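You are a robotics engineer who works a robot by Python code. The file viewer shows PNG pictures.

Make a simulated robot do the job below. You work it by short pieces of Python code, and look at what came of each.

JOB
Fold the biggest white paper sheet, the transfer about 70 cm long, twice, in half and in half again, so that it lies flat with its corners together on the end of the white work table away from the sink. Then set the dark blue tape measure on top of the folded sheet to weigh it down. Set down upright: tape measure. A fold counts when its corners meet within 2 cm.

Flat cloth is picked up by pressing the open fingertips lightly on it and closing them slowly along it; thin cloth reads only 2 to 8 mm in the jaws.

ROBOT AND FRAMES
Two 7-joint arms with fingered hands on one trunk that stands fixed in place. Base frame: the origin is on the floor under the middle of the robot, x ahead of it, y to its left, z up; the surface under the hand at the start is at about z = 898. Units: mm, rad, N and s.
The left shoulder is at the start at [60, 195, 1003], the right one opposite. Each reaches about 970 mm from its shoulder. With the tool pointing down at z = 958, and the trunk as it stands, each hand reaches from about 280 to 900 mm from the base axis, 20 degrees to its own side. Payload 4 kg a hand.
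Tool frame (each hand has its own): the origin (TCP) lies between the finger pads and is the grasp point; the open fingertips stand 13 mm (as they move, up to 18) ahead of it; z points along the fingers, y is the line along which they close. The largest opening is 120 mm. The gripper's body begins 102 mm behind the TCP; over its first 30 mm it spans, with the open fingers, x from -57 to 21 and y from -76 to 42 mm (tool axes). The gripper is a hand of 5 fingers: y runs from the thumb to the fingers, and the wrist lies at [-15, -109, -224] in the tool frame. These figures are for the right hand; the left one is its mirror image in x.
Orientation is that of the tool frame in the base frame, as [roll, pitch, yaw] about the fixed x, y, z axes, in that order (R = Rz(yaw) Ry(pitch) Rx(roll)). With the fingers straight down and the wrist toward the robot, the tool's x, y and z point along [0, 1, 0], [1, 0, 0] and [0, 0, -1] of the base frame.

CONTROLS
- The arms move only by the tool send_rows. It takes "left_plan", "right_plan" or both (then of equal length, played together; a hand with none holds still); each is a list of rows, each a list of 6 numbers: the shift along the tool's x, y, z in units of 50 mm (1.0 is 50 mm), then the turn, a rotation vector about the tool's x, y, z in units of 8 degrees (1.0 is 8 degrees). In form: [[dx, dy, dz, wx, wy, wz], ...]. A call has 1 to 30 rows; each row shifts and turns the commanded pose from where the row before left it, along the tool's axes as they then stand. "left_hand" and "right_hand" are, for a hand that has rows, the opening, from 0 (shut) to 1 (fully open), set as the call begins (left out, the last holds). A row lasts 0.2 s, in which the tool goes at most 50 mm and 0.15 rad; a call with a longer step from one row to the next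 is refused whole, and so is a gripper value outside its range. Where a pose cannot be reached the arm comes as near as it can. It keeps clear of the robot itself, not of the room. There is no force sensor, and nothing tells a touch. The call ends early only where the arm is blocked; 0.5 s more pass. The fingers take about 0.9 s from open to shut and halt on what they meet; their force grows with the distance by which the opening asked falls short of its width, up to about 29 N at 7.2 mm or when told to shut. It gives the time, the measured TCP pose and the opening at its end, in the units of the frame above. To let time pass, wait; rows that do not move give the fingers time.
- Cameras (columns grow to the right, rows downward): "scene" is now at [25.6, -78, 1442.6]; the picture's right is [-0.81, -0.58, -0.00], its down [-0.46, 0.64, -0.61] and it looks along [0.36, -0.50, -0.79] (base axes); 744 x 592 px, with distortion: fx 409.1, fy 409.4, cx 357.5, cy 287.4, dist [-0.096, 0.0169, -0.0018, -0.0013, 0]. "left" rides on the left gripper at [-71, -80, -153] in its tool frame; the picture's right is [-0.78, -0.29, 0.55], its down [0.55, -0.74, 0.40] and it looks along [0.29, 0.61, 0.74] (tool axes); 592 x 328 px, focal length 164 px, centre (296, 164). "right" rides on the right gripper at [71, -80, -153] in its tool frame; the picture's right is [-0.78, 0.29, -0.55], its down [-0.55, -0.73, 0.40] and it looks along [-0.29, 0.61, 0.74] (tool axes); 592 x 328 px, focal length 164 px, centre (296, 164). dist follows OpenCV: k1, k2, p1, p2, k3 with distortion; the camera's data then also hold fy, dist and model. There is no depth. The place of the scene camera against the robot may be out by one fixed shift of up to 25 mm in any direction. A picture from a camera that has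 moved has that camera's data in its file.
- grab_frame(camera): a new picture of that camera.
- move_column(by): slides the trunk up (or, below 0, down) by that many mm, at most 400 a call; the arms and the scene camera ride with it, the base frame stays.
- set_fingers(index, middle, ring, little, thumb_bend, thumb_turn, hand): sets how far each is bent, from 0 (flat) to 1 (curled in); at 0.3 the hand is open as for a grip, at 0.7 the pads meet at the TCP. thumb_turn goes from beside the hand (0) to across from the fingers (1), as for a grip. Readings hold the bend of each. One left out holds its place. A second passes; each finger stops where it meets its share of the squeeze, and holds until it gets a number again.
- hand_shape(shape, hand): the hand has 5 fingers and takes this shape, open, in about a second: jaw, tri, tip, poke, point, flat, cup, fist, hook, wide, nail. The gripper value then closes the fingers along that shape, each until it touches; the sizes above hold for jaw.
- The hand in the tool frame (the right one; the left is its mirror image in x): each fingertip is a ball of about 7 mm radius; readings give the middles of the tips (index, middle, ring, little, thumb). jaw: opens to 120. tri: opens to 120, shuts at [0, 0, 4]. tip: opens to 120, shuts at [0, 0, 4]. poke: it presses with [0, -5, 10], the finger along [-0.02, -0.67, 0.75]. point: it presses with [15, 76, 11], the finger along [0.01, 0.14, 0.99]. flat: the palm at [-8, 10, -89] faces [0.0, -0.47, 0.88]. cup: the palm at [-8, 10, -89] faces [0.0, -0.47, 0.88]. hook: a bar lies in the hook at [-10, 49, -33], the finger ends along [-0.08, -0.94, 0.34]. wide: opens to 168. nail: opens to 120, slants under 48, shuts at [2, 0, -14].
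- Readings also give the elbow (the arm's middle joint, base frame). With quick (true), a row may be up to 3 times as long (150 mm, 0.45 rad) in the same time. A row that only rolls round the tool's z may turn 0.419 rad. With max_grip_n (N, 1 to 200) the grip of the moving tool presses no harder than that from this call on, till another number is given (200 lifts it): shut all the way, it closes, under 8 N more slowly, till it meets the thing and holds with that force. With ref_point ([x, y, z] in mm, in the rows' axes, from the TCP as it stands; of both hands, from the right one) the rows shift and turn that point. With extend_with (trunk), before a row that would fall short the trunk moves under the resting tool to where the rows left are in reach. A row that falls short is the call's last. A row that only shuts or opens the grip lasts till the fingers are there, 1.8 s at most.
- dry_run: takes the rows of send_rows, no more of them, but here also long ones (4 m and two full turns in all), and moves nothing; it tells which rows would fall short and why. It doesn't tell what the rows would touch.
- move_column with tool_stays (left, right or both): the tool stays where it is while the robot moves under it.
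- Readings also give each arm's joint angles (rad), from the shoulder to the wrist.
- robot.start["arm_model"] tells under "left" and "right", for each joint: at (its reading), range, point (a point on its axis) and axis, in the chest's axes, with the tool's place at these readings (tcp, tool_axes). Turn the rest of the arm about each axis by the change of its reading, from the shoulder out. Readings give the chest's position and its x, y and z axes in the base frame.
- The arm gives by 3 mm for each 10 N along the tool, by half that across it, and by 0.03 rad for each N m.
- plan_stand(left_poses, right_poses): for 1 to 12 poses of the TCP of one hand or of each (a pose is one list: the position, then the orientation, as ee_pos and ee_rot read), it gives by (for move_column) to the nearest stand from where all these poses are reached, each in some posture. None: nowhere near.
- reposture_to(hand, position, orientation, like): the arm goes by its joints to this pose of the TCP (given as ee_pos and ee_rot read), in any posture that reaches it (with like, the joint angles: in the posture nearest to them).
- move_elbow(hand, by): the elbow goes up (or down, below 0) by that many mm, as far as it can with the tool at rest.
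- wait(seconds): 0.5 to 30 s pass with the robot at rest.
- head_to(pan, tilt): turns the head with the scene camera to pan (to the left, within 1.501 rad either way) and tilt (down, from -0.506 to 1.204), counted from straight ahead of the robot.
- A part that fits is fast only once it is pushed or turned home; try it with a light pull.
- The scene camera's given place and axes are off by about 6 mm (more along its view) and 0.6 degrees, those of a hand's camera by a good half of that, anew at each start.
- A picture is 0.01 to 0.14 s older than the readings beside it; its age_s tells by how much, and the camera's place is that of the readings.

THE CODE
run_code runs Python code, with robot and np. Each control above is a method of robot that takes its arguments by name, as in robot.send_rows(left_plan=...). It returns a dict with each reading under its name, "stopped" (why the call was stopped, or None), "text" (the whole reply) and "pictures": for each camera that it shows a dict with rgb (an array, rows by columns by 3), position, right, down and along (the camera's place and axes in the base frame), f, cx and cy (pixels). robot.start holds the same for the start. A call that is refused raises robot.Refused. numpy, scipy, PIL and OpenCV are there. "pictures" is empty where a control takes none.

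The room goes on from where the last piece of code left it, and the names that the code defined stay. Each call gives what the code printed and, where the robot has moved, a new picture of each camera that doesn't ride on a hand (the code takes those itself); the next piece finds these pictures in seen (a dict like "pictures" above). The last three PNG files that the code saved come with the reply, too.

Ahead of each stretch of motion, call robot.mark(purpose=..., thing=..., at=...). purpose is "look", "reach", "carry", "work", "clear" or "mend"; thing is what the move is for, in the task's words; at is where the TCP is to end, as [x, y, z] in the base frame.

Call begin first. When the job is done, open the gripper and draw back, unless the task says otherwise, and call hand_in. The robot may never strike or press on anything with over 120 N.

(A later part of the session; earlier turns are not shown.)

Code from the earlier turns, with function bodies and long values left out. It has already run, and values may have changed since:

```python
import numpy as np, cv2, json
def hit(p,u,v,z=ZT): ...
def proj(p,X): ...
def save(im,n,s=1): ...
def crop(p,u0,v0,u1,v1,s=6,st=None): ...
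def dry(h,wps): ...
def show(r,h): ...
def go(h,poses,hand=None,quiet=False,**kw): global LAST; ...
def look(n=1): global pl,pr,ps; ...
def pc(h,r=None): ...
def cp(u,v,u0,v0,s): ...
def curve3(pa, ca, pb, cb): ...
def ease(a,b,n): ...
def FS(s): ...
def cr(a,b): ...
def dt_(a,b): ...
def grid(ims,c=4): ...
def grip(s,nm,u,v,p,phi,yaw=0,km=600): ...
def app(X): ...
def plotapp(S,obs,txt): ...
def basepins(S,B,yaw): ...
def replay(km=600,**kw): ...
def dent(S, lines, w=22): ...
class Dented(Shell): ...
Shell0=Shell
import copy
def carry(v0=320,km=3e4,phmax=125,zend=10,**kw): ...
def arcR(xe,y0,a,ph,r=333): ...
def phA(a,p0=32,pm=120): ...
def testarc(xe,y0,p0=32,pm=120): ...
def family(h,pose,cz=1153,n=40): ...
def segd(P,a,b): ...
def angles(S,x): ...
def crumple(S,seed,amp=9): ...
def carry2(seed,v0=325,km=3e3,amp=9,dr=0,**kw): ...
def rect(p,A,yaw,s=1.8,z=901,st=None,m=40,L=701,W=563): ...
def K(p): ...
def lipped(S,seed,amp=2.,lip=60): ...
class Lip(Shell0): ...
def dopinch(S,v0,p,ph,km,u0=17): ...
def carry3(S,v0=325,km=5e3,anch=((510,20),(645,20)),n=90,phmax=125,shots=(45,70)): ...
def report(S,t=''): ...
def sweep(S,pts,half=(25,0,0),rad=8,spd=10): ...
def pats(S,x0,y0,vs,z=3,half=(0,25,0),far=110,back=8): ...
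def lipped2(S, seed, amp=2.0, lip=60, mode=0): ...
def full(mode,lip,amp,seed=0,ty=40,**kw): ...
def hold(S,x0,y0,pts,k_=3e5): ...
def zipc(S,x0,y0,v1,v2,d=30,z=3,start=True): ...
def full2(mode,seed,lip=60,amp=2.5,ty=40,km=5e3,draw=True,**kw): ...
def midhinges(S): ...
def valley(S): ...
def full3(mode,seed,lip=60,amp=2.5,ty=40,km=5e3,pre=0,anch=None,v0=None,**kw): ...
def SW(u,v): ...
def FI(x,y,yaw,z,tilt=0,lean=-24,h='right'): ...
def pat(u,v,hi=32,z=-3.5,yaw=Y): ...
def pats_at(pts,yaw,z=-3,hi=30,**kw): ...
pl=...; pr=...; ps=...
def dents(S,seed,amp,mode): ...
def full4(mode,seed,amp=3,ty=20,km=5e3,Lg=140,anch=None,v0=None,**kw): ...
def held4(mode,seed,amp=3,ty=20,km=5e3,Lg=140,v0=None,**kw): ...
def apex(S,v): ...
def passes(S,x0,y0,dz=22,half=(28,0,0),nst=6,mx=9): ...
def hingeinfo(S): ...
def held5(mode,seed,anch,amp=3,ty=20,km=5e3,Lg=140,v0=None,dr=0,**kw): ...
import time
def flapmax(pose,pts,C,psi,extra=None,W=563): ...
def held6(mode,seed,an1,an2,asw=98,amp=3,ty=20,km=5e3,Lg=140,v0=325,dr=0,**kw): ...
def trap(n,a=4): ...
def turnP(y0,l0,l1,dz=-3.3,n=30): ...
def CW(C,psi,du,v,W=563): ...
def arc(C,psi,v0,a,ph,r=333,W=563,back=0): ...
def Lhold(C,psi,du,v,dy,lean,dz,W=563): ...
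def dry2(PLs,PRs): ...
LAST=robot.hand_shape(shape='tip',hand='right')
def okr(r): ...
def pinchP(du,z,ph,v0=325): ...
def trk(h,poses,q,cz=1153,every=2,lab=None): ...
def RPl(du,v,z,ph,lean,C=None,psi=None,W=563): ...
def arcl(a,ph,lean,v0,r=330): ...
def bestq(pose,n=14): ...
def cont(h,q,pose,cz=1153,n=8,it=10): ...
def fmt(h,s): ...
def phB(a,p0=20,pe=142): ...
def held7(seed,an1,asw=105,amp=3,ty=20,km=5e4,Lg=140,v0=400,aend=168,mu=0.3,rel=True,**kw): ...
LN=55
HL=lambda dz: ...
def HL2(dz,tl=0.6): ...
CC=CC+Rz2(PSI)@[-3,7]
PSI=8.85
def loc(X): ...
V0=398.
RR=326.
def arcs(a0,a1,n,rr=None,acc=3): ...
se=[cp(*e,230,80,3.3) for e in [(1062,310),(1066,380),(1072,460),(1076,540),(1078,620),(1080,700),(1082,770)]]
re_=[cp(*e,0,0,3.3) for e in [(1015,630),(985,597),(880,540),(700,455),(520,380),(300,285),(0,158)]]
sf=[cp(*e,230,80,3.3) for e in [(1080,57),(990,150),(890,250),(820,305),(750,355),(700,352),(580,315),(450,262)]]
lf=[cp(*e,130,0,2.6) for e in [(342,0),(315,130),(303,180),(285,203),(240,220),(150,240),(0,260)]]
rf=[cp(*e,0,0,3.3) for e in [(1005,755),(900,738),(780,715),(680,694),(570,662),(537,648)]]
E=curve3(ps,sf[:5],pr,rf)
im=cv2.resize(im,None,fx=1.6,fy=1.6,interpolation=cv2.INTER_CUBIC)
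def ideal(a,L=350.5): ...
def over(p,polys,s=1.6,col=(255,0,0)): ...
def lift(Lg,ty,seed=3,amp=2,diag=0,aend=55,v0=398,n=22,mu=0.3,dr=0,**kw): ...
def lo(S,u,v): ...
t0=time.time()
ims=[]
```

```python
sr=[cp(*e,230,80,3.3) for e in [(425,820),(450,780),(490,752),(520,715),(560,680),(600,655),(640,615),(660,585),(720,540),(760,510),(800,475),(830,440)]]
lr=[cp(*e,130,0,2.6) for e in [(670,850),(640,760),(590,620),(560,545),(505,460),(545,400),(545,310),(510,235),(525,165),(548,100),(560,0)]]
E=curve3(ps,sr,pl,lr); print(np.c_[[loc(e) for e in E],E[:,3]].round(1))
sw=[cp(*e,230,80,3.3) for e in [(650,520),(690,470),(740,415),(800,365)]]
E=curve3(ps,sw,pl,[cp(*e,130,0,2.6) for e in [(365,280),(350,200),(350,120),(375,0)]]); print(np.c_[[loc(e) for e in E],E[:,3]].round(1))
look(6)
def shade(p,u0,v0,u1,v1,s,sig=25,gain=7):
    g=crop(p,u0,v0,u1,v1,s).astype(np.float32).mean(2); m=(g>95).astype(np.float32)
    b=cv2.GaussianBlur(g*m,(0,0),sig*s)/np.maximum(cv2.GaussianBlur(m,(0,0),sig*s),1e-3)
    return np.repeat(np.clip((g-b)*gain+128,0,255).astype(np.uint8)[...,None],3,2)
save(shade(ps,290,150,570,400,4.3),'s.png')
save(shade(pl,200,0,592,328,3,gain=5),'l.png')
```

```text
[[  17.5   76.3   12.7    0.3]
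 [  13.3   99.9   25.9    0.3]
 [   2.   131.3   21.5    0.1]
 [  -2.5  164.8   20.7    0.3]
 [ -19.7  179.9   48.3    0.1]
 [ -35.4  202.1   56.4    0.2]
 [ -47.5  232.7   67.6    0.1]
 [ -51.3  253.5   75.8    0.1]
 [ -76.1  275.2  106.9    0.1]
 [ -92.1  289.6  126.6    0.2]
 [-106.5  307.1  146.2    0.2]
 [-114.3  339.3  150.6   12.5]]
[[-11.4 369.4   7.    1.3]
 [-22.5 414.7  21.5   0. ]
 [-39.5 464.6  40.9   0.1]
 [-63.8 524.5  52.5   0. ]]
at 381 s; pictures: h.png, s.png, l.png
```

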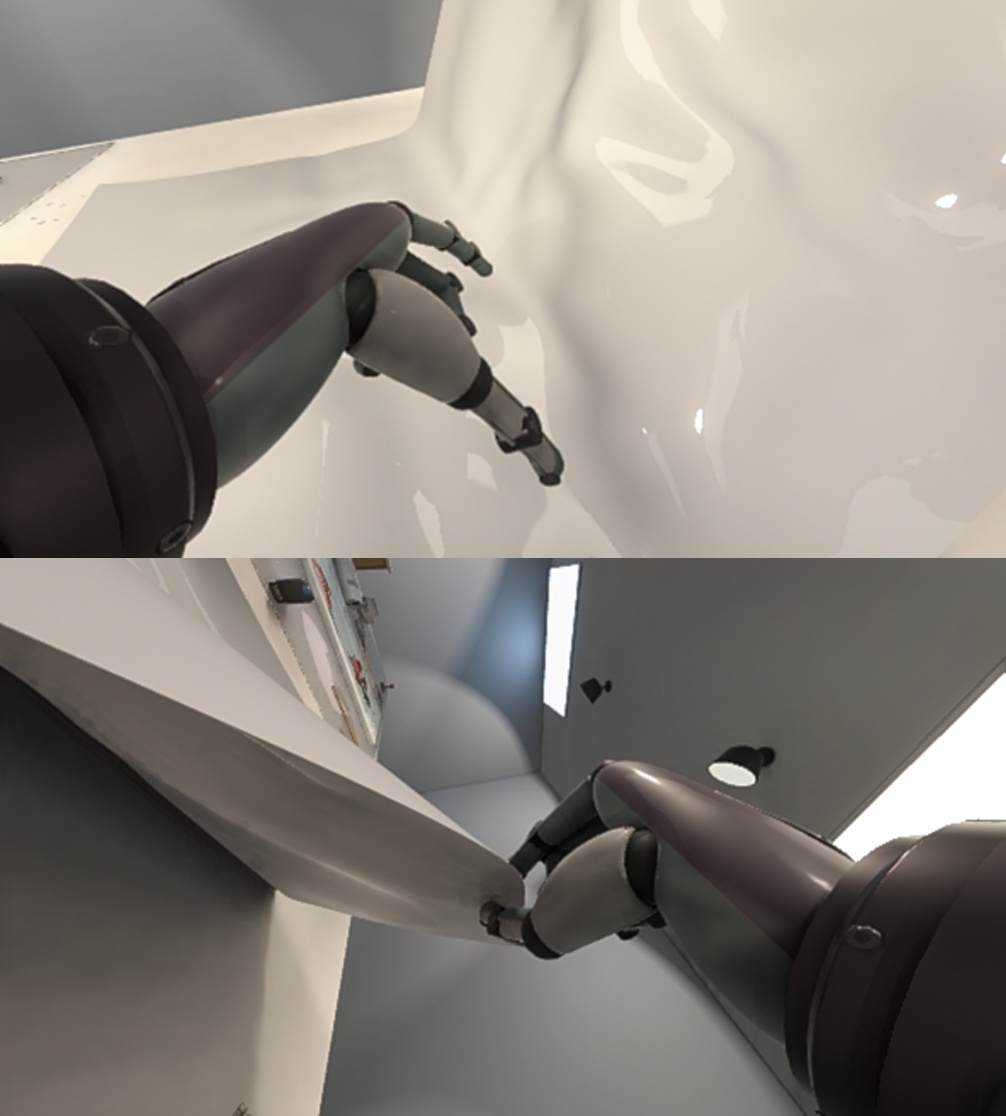

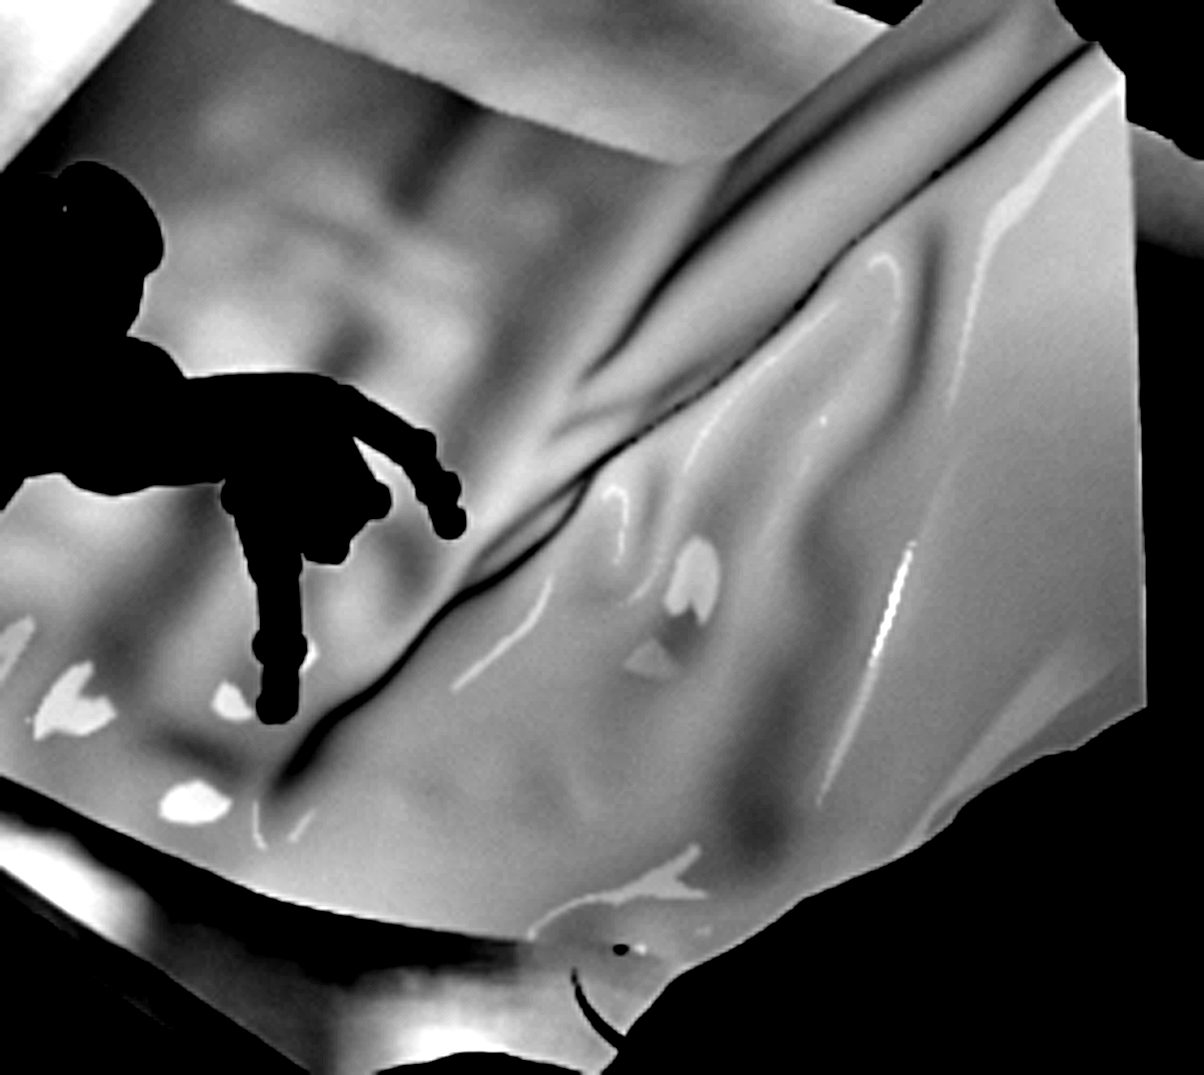

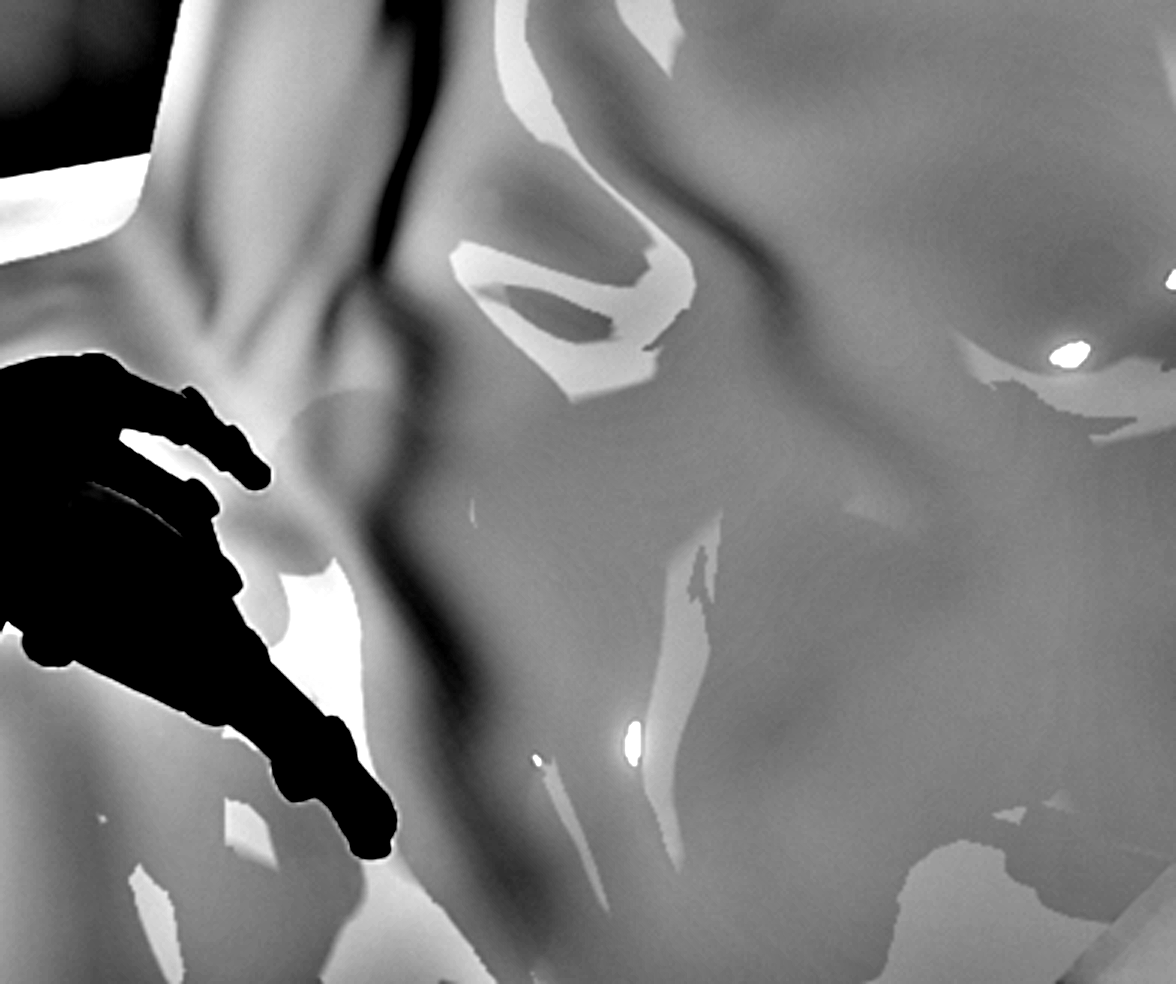

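```python
def edges_now():
    g=ps['rgb'].astype(float).mean(2); out=[]
    for v in (180,200,220,240,260,280,300):
        row=g[v,540:575]; d=np.abs(np.diff(row)); k=np.argmax(d[5:])+5; out.append((v,540+k+0.5))
    g=pr['rgb'].astype(float).mean(2); o2=[]
    for u in (2,40,80,120,160,200):
        col=g[20:200,u]; d=-np.diff(col); k=np.argmax(d[:int(40+u*0.5)]); o2.append((u,20+k+0.5))
    return out,o2
print(LAST['clock'],edges_now())
old=seen['scene']
look(3); print(edges_now())
save(over(ps,ideal(55)),'s.png')
```

```text
378.3 ([(180, np.float64(561.5)), (200, np.float64(553.5)), (220, np.float64(566.5)), (240, np.float64(555.5)), (260, np.float64(555.5)), (280, np.float64(556.5)), (300, np.float64(556.5))], [(2, np.float64(39.5)), (40, np.float64(55.5)), (80, np.float64(73.5)), (120, np.float64(91.5)), (160, np.float64(109.5)), (200, np.float64(127.5))])
([(180, np.float64(561.5)), (200, np.float64(553.5)), (220, np.float64(566.5)), (240, np.float64(555.5)), (260, np.float64(555.5)), (280, np.float64(556.5)), (300, np.float64(556.5))], [(2, np.float64(52.5)), (40, np.float64(67.5)), (80, np.float64(82.5)), (120, np.float64(98.5)), (160, np.float64(114.5)), (200, np.float64(131.5))])
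at 385 s; pictures: h.png, s.png
```

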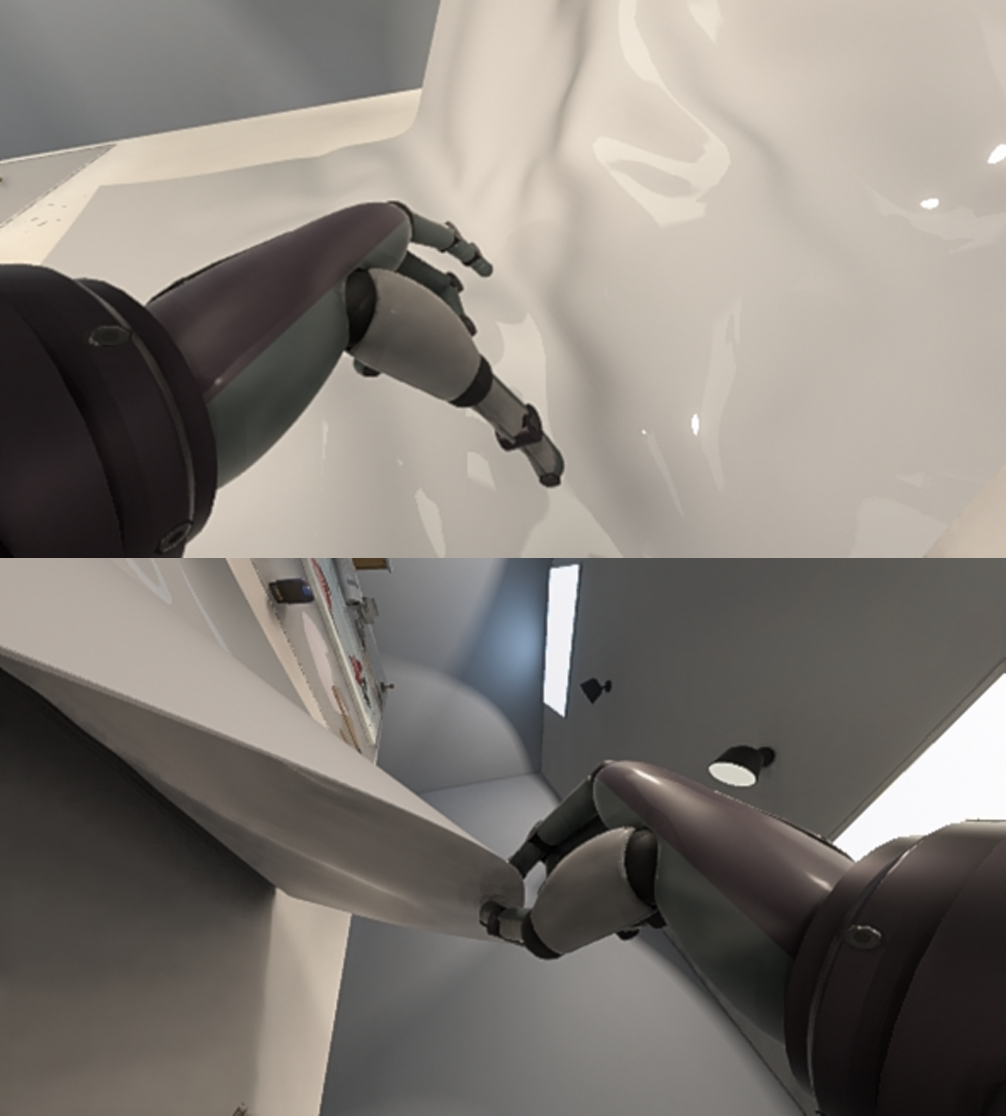

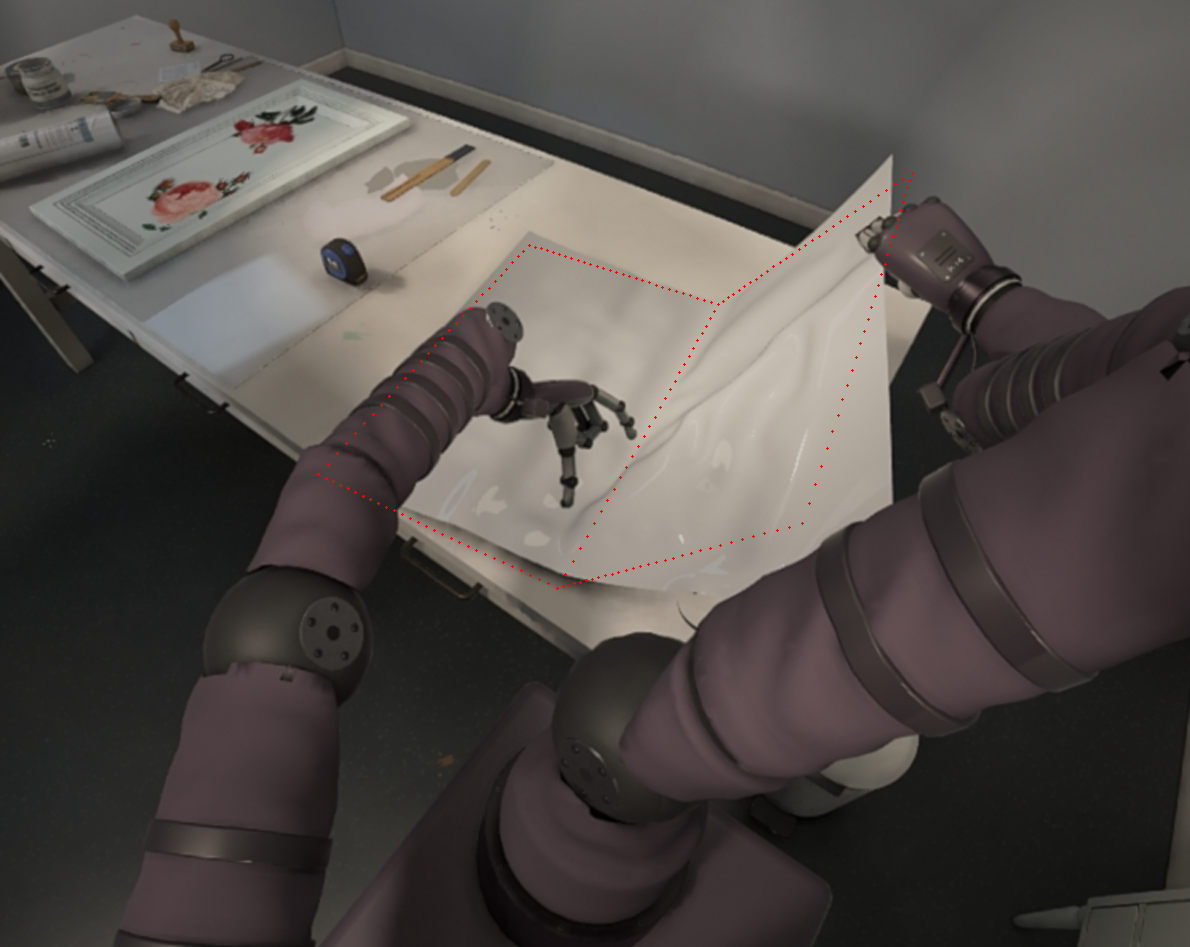

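```python
ser=[]
for k in range(60):
    f=robot.grab_frame(camera='right'); p=f['pictures']['right']; g=p['rgb'].astype(float).mean(2)
    col=g[20:90,4:12].mean(1); d=-np.diff(col); j=np.argmax(d[:45]); w=np.clip(d[max(j-2,0):j+3],0,None); ser.append((f.get('clock',0)-p.get('age_s',0),20+max(j-2,0)+0.5+(w@np.arange(len(w)))/w.sum()))
print(np.array(ser).round(2).tolist())
```

```text
[[-0.04, 55.86], [-0.05, 45.13], [-0.04, 44.8], [-0.03, 47.4], [-0.03, 55.48], [-0.02, 63.8], [-0.04, 65.45], [-0.05, 56.87], [-0.04, 52.83], [-0.02, 52.15], [-0.05, 58.49], [-0.04, 65.35], [-0.04, 32.5], [-0.03, 45.61], [-0.05, 33.5], [-0.03, 64.18], [-0.05, 57.86], [-0.03, 53.28], [-0.04, 50.44], [-0.03, 50.81], [-0.05, 51.04], [-0.03, 50.81], [-0.03, 51.1], [-0.03, 53.76], [-0.05, 56.83], [-0.03, 60.36], [-0.03, 65.45], [-0.05, 31.5], [-0.04, 27.9], [-0.03, 26.63], [-0.03, 27.79], [-0.04, 52.5], [-0.06, 31.46], [-0.04, 51.67], [-0.05, 51.86], [-0.04, 59.5], [-0.04, 49.75], [-0.03, 60.12], [-0.05, 61.07], [-0.05, 43.14], [-0.05, 65.46], [-0.05, 61.91], [-0.03, 60.36], [-0.05, 59.84], [-0.05, 59.2], [-0.04, 57.82], [-0.02, 54.81], [-0.03, 44.81], [-0.05, 43.93], [-0.05, 48.47], [-0.03, 52.04], [-0.04, 53.06], [-0.04, 55.18], [-0.03, 56.48], [-0.05, 56.85], [-0.04, 56.06], [-0.03, 56.22], [-0.04, 58.87], [-0.02, 61.45], [-0.04, 65.85]]
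at 389 s; pictures: none, as the robot has not moved
```

```python
def lift2(Lg,ty,seed=3,amp=2,diag=0,aend=55,v0=398,n=22,mu=0.3,dr=0,fl=0,sm=3.,an=((16,241),(43,106)),kp=1,**kw):
    S=Shell0(A=(50,-310),Lg=Lg,ty=ty,mu=mu,diag=diag,sm=sm,**kw); L=S.L; x0,y0=S.x[0,:2]; S.kc*=5
    for i,(u,v) in enumerate(an): S.pin('a%d'%i,L/2+u,v,k=3e5)
    dents(S,seed,amp,3); u,v=S.uv.T
    if fl: 
        S.t0=S.t0+angles(S,np.c_[u,-v,fl*np.clip(1-v/70.4,0,1)*np.clip((u-120)/150,0,1)])
        for k in range(8): S.step()
    R=326; p0=S.at(24.5,v0)-[x0+24.5,y0-v0,0]; S.o=np.array([x0+L/2,y0,0]); S.v0=v0; S.kp=kp
    for k in range(1,n+6):
        a=aend*min(k,n)/n; mv(S,a,R+dr*min(1,k/8),p0*max(0,1-k/12))
    return S
def mv(S,a,r,off=0,ph=None):
    S.a=a; S.r=r; a=np.radians(a); dopinch(S,S.v0,S.o+np.array([-r*np.cos(a),-S.v0,r*np.sin(a)])+off,phB(np.degrees(a)) if ph is None else ph,5e4,u0=24.5); S.pins['R'][3]*=S.kp; S.step()
def rep(S,t=''): print(t,'e260',lo(S,0,260),'near',lo(S,0,0),'far',lo(S,0,563),'nearedge',[lo(S,u,0)[2] for u in (175,245,315,385,455)],'T',np.linalg.norm(S.pf['R']+S.pf['Rm']).round(1))
print('real: e260 [-235,260,246] near [-325,~25,190] far [-171,567,300] nearedge [117,80,44,36,39]')
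t0=time.time(); ims=[]; SS={}
for Lg,ty,dr,fl,dg in ((130,20,6,0,0),(130,20,6,0,1),(90,20,6,0,0),(90,20,6,0,1),(130,20,0,25,0),(90,20,0,25,0),(130,20,4,25,1),(90,20,4,25,1)):
    S=lift2(Lg,ty,diag=dg,dr=dr,fl=fl,kp=10,sm=10); rep(S,(Lg,ty,dr,fl,dg)); ims.append(S.draw(str((Lg,ty,dr,fl,dg)))); SS[Lg,dr,fl,dg]=S
print(time.time()-t0); save(grid(ims,4),'m.png')
```

```text
real: e260 [-235,260,246] near [-325,~25,190] far [-171,567,300] nearedge [117,80,44,36,39]
(130, 20, 6, 0, 0) e260 [-217, 260, 280] near [-251, 4, 252] far [-214, 561, 285] nearedge [121, 69, 26, 3, 1] T 1.8
(130, 20, 6, 0, 1) e260 [-227, 263, 271] near [-266, 8, 239] far [-222, 561, 279] nearedge [117, 71, 31, 8, 1] T 1.2
(90, 20, 6, 0, 0) e260 [-223, 262, 274] near [-267, 8, 238] far [-225, 560, 277] nearedge [117, 71, 31, 5, 1] T 1.7
(90, 20, 6, 0, 1) e260 [-235, 266, 263] near [-282, 14, 223] far [-228, 559, 276] nearedge [112, 71, 34, 10, 1] T 1.5
(130, 20, 0, 25, 0) e260 [-209, 259, 279] near [-227, 0, 266] far [-196, 562, 290] nearedge [121, 66, 19, 4, 11] T 1.4
(90, 20, 0, 25, 0) e260 [-217, 261, 274] near [-245, 3, 254] far [-214, 561, 278] nearedge [118, 67, 23, 2, 6] T 1.0
(130, 20, 4, 25, 1) e260 [-218, 261, 277] near [-254, 5, 247] far [-210, 562, 285] nearedge [121, 74, 27, 1, 6] T 1.6
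(90, 20, 4, 25, 1) e260 [-235, 267, 259] near [-292, 19, 209] far [-227, 560, 275] nearedge [105, 68, 33, 12, 4] T 1.1
22.64145517349243
at 389 s; pictures: m.png
```

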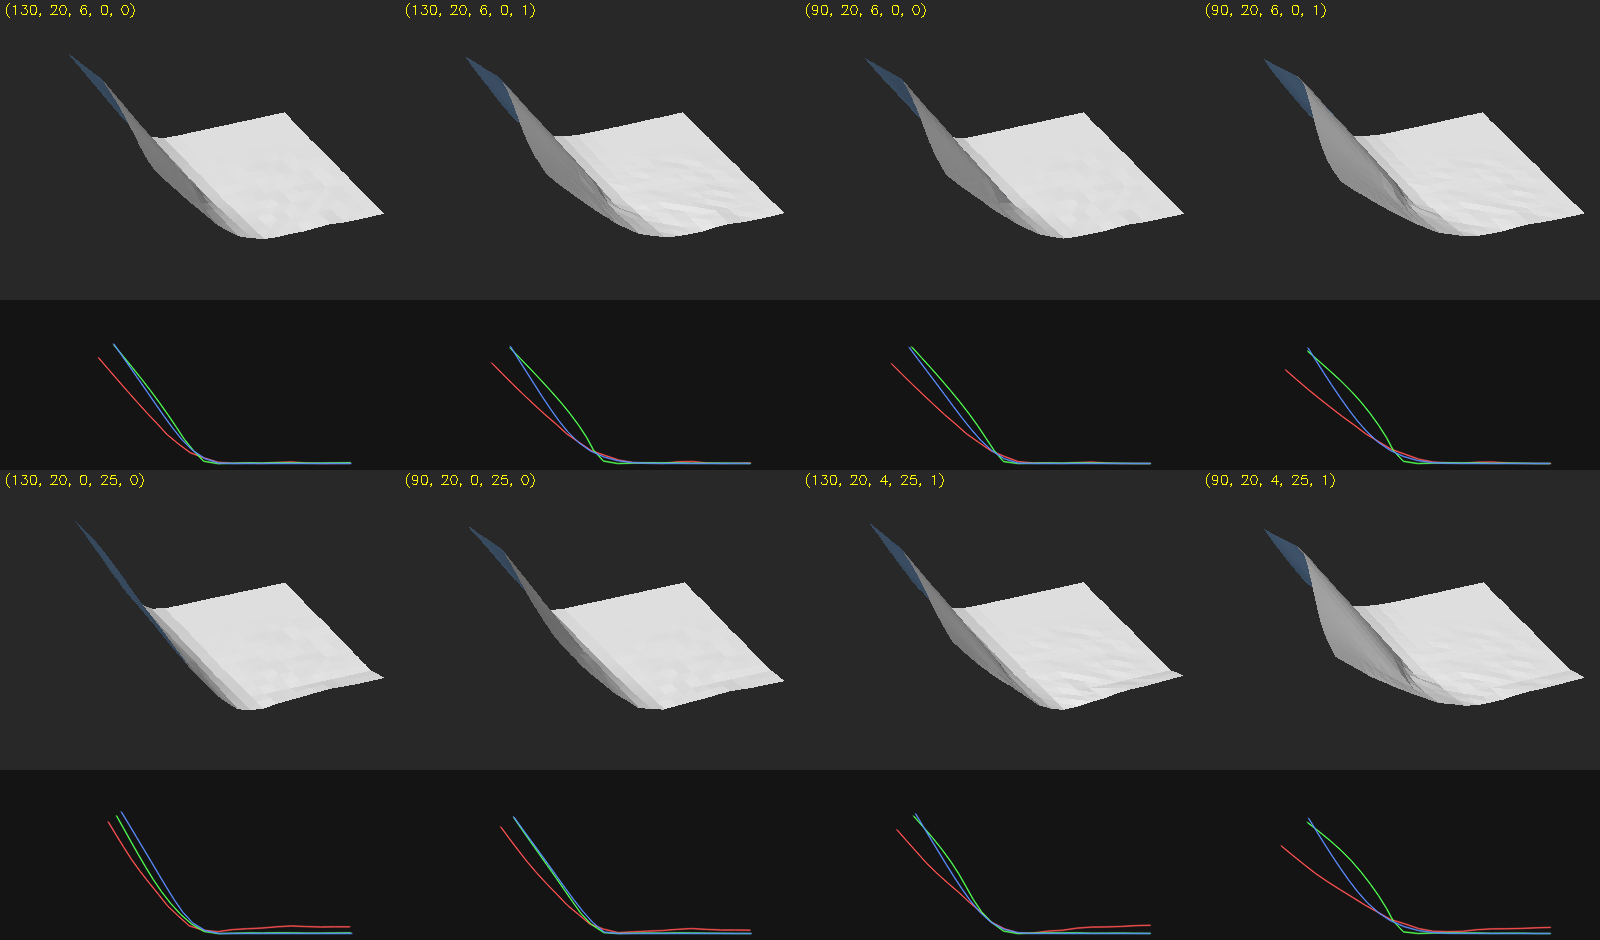

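```python
t0=time.time(); ims=[]
for key in ((90,4,25,1),(130,6,0,1)):
    for rs in (None,318,305):
        S=copy.deepcopy(SS[key]); r0=S.r
        if rs:
            for k in range(14): mv(S,55,r0+(rs-r0)*min(1,(k+1)/5))
            rep(S,(key,rs))
        ims.append(S.draw(str((key,rs))))
        for a in list(np.arange(58,106,3))+[105]*5: mv(S,a,S.r)
        rep(S,'   105'); print('      ',hingeinfo(S)); ims.append(S.draw('105'))
print(time.time()-t0); save(grid(ims,6),'m.png')
```

```text
105 e260 [60, 263, 347] near [-13, 14, 358] far [89, 563, 343] nearedge [185, 115, 45, 25, 15] T 0.5
       [[7, 9, 68, 9, 24, 2], [0, 7, 16, 90, 9, 1], [1, 4, 11, 81, 8, 0]]
((90, 4, 25, 1), 318) e260 [-238, 273, 245] near [-304, 29, 188] far [-224, 560, 266] nearedge [92, 59, 31, 18, 12] T 1.8
   105 e260 [40, 270, 342] near [-66, 32, 355] far [125, 559, 321] nearedge [180, 111, 44, 28, 20] T 1.0
       [[8, 16, 66, 9, 20, 2], [2, 7, 20, 90, 3, 1], [9, 13, 18, 70, 8, 1]]
((90, 4, 25, 1), 305) e260 [-250, 293, 206] near [-323, 55, 157] far [-268, 535, 250] nearedge [84, 63, 45, 36, 29] T 2.6
   105 e260 [-6, 296, 325] near [-145, 81, 337] far [23, 541, 357] nearedge [174, 112, 55, 28, 16] T 1.2
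       [[11, 25, 52, 8, 14, 1], [1, 7, 22, 76, 6, 4], [3, 7, 12, 28, 13, 8]]
   105 e260 [61, 264, 350] near [9, 9, 358] far [78, 562, 348] nearedge [186, 118, 49, 21, 9] T 0.3
       [[8, 7, 60, 9, 26, 3], [1, 7, 17, 82, 13, 1], [2, 6, 13, 68, 10, 3]]
((130, 6, 0, 1), 318) e260 [-229, 268, 260] near [-279, 16, 221] far [-217, 563, 270] nearedge [104, 60, 26, 12, 4] T 3.5
   105 e260 [52, 267, 342] near [-18, 18, 355] far [71, 564, 338] nearedge [181, 112, 44, 24, 13] T 3.7
       [[8, 8, 64, 11, 14, 9], [2, 12, 21, 88, 2, 1], [5, 11, 17, 60, 7, 1]]
((130, 6, 0, 1), 305) e260 [-240, 286, 238] near [-291, 34, 215] far [-232, 555, 257] nearedge [109, 70, 37, 17, 6] T 4.1
   105 e260 [21, 288, 336] near [-73, 47, 361] far [41, 553, 345] nearedge [187, 119, 55, 23, 9] T 3.0
       [[8, 6, 50, 9, 17, 3], [19, 8, 20, 80, 5, 3], [10, 11, 16, 36, 10, 4]]
16.937021493911743
at 389 s; pictures: none, as the robot has not moved
```

```python
P=arcs(55,78,6,acc=2)
r=dry('right',P+[arcl(a,phB(a),LN,V0,RR) for a in range(82,106,4)])
if okr(r):
    robot.mark(purpose='work',thing='white paper sheet',at=[float(v) for v in P[-1][0]])
    go('right',P); look(3); l0=loc(pc('right')); print(l0,np.hypot(l0[0],l0[2])); show(LAST,'left')
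    save(over(ps,ideal(78)),'s.png')
```

```text
every row is in reach
right fingertips at the last pose, as now bent (base frame): [[370.0, -725.0, 1216.0], [356.0, -669.0, 1267.0], [357.0, -671.0, 1285.0], [358.0, -675.0, 1300.0], [356.0, -727.0, 1219.0]]
right t 393.3 pos [231.4, -741.7, 1219.6] cmd [ 228.8 -740.4 1220.7] rot err [ 0.53 -0.01  0.13] w 0.0 stopped None
  bend [0.7, 1.0, 1.0, 1.0, 0.7, 1.0] q [0.506, -0.435, -0.754, 2.251, -1.426, -0.49, -0.253] elbow [-60.9, -273.7, 1478.3] chest z 1152.8
  tips [[(237.7), (-745.8), (1217.5)], [(208.1), (-691.2), (1264.0)], [(203.3), (-695.5), (1281.4)], [(198.8), (-698.3), (1294.8)], [(224.1), (-747.0), (1216.1)]]
[-65.4898 399.6799 317.8101] 324.48758353989734
left t 393.3 pos [292.6, -510.5, 908.5] cmd [ 290.9 -510.3  903.3] rot err [-0.74  0.24  0.13] w 113.1 stopped None
  bend [0.3, 0.93, 0.95, 0.96, 0.34, 0.89] q [-0.915, 1.646, 0.471, 0.578, 0.154, 0.922, -0.539] elbow [262.0, -94.6, 1194.9] chest z 1152.8
  tips [[(288.5), (-577.7), (906.6)], [(328.9), (-502.8), (952.1)], [(348.3), (-499.4), (951.4)], [(362.9), (-501.0), (950.4)], [(291.6), (-447.1), (905.5)]]
at 394 s; pictures: scene, h.png, s.png
```

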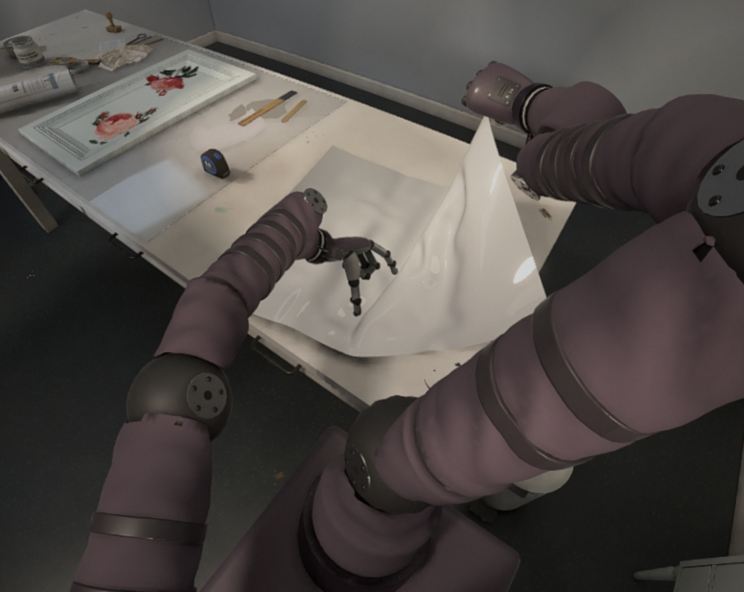

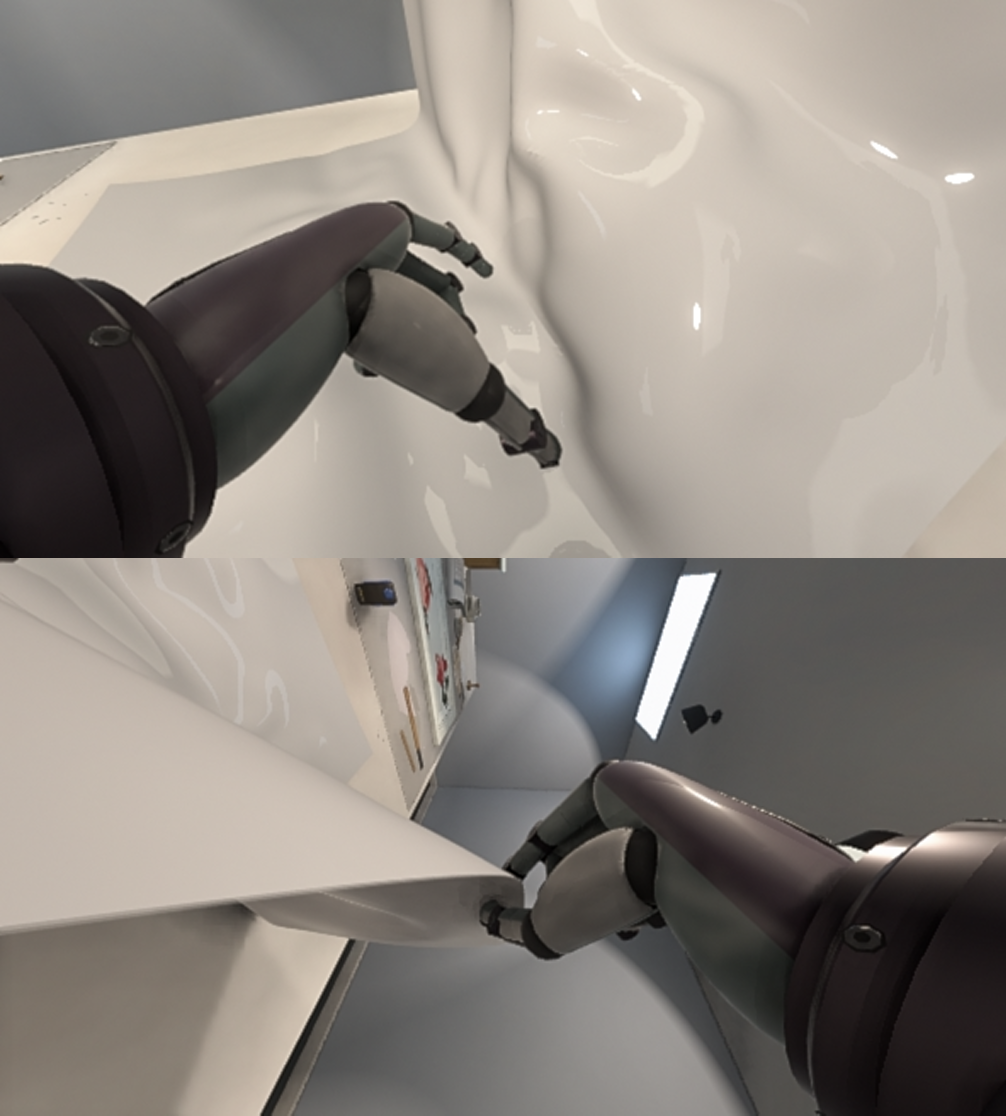

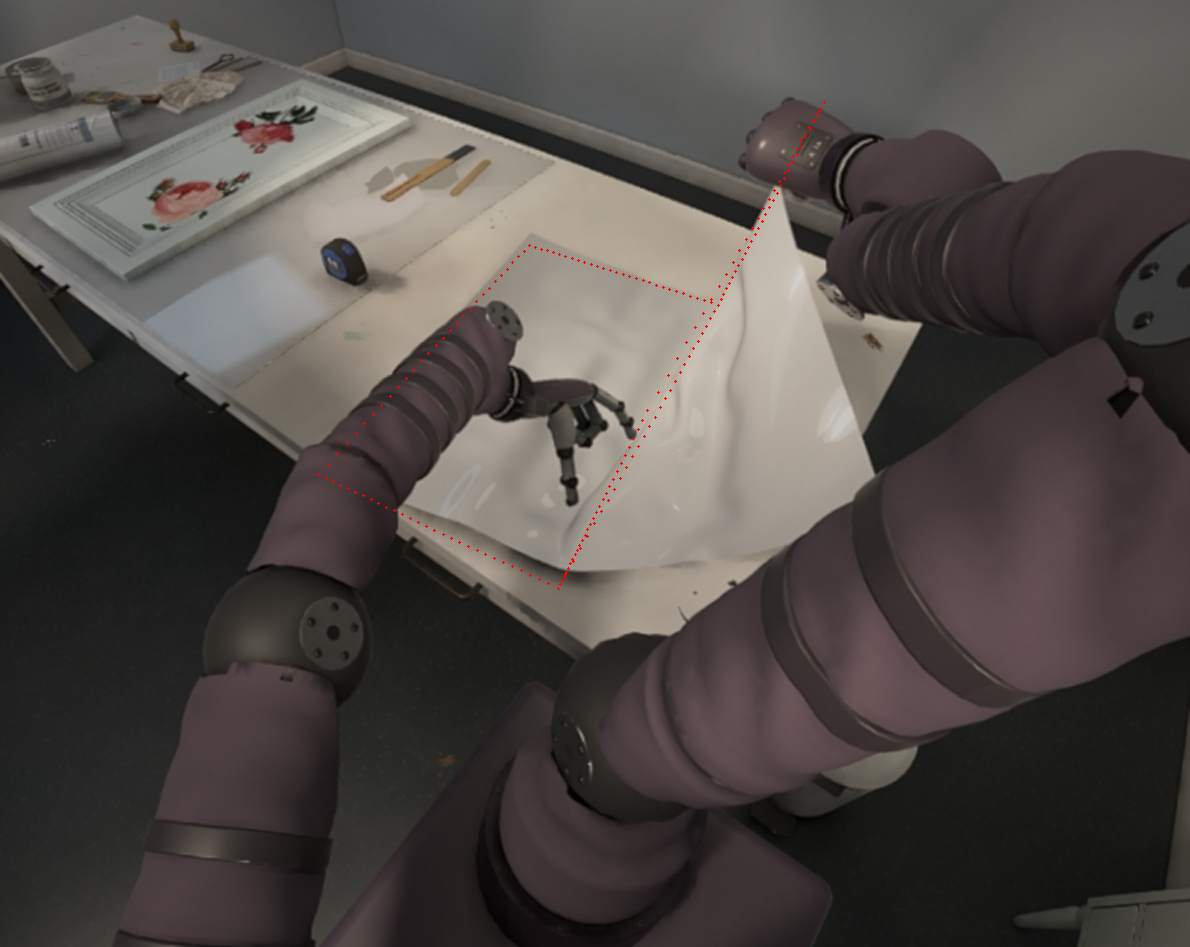

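```python
se=[np.array(e)/1.6 for e in [(789,215),(797,245),(812,290),(830,345),(850,402),(874,472)]]
re_=[np.array(e)/1.7 for e in [(520,322),(490,317),(400,324),(300,337),(200,349),(100,362),(0,374)]]
E=curve3(ps,se,pr,re_); print(np.c_[[loc(e) for e in E],E[:,3]].round(1))
sn=[np.array(e)/1.6 for e in [(620,569),(660,565),(700,560),(740,555),(785,546)]]
E=curve3(ps,sn,pl,[np.array(e)/1.7 for e in [(900,560),(950,505),(1006,447)]]); print(np.c_[[loc(e) for e in E],E[:,3]].round(1))
save(shade(ps,240,90,570,400,3.6),'s.png'); save(shade(pl,200,0,592,328,3,gain=5),'l.png')
for key in ((90,4,25,1),):
    S=copy.deepcopy(SS[key])
    for a in list(np.arange(58,79,3))+[78]*8: mv(S,a,S.r)
    rep(S,'78'); print([lo(S,0,v) for v in (350,300,250,200,100)],[lo(S,u,0) for u in (70,140,210,280,350,420)])
```

```text
[[ -95.8  317.7  327.8    0.2]
 [-114.2  288.6  316.6    0.2]
 [-143.3  248.1  301.2    0.5]
 [-197.2  794.9 -192.7  100.3]
 [-274.3  731.5 -259.9  139.7]
 [-367.1  644.3 -332.2  359.8]]
[[ -60.9   32.    43.1    0.6]
 [-100.2   45.5   63.1   27.9]
 [-136.9   66.3   70.2   85.4]
 [-173.5   89.4   73.5  128.2]
 [-214.2  121.    75.1  166.7]]
78 e260 [-122, 270, 328] near [-212, 29, 295] far [-96, 561, 342] nearedge [147, 92, 40, 16, 7] T 0.8
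[[-88, 352, 341], [-106, 306, 334], [-126, 261, 326], [-146, 216, 318], [-184, 124, 304]] [[-178, 24, 234], [-140, 19, 175], [-98, 13, 119], [-54, 7, 66], [2, 3, 27], [70, 1, 9]]
at 394 s; pictures: s.png, l.png
```

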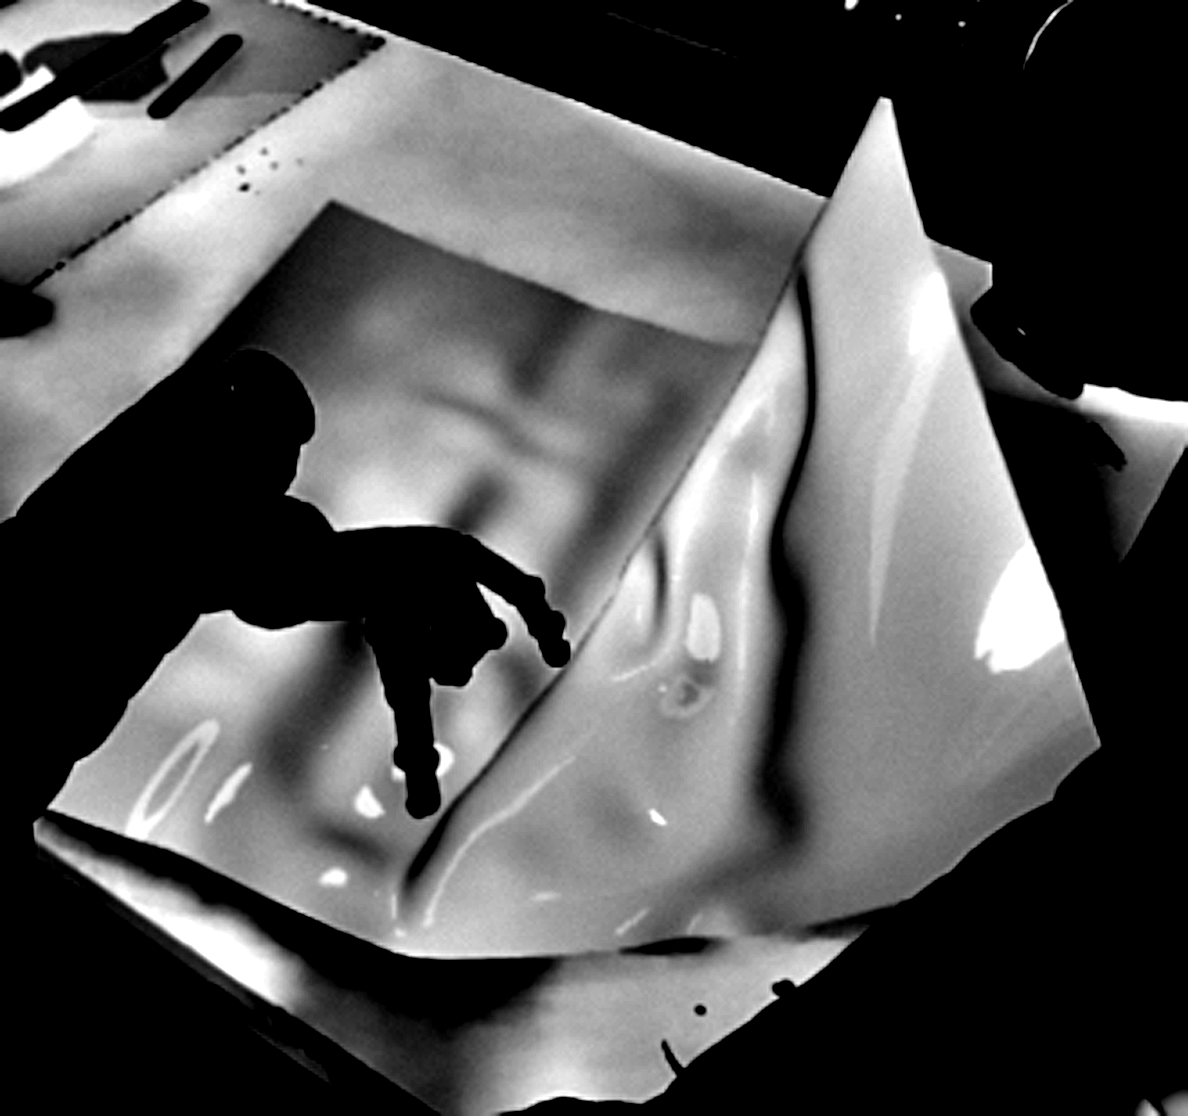

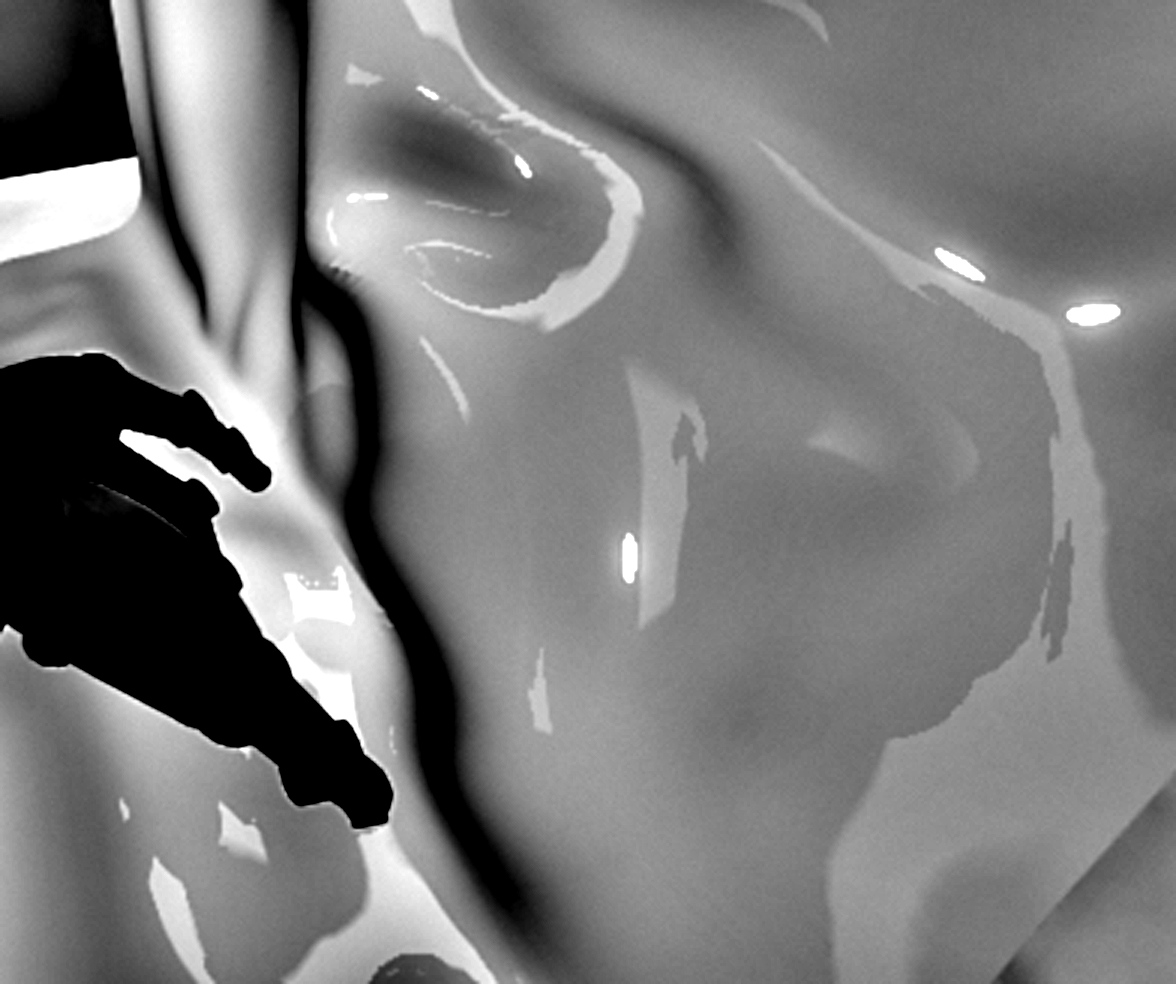

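```python
t0=time.time(); ims=[]; SS={}
print('real78: top (-96,318,328) (-114,289,317) (-143,248,301); near edge (-61,32,43)')
for Lg,ty,dr,fl,dg in ((80,20,2,20,1),(70,20,2,20,1),(70,30,2,20,0),(60,30,2,20,0),(70,20,2,20,2),(80,10,2,20,1)):
    S=lift2(Lg,ty,diag=dg,dr=dr,fl=fl,kp=3,sm=20); rep(S,(Lg,ty,dr,fl,dg))
    for a in list(np.arange(58,79,3))+[78]*10: mv(S,a,S.r)
    print('   78',[lo(S,0,v) for v in (313,277,225,0)],[lo(S,u,0) for u in (210,280,350)]); ims.append(S.draw(str((Lg,ty,dr,fl,dg)))); SS[Lg,ty,dg]=S
print(time.time()-t0); save(grid(ims,3),'m.png')
```

```text
real78: top (-96,318,328) (-114,289,317) (-143,248,301); near edge (-61,32,43)
(80, 20, 2, 20, 1) e260 [-218, 260, 274] near [-244, 2, 255] far [-207, 561, 284] nearedge [120, 70, 23, 1, 3] T 1.0
   78 [[-90, 314, 338], [-98, 279, 336], [-111, 229, 332], [-151, 8, 320]] [[-66, 3, 129], [-35, 1, 66], [0, 0, 6]]
(70, 20, 2, 20, 1) e260 [-222, 261, 271] near [-255, 5, 245] far [-207, 561, 284] nearedge [116, 69, 26, 1, 3] T 1.0
   78 [[-94, 315, 337], [-103, 280, 335], [-116, 230, 331], [-166, 11, 317]] [[-79, 5, 126], [-43, 3, 66], [1, 0, 13]]
(70, 30, 2, 20, 0) e260 [-220, 261, 273] near [-250, 4, 250] far [-217, 560, 277] nearedge [117, 68, 24, 1, 0] T 1.0
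   78 [[-85, 313, 340], [-90, 277, 339], [-98, 226, 337], [-126, 3, 330]] [[-71, 3, 127], [-46, 2, 62], [1, 1, 13]]
(60, 30, 2, 20, 0) e260 [-231, 265, 262] near [-284, 15, 220] far [-246, 551, 255] nearedge [110, 71, 35, 6, 1] T 0.8
   78 [[-94, 315, 337], [-105, 281, 334], [-121, 232, 329], [-183, 16, 311]] [[-88, 7, 124], [-48, 4, 67], [3, 1, 20]]
(70, 20, 2, 20, 2) e260 [-220, 261, 272] near [-250, 4, 250] far [-220, 560, 275] nearedge [115, 66, 25, 3, 1] T 1.0
   78 [[-86, 313, 340], [-91, 277, 338], [-99, 226, 337], [-128, 3, 329]] [[-76, 4, 125], [-50, 3, 61], [2, 1, 17]]
(80, 10, 2, 20, 1) e260 [-217, 260, 275] near [-241, 2, 257] far [-200, 562, 289] nearedge [121, 71, 24, 1, 2] T 1.0
   78 [[-89, 314, 339], [-97, 279, 337], [-106, 228, 334], [-141, 5, 325]] [[-69, 3, 129], [-36, 2, 67], [0, 0, 7]]
29.94672918319702
at 394 s; pictures: m.png
```

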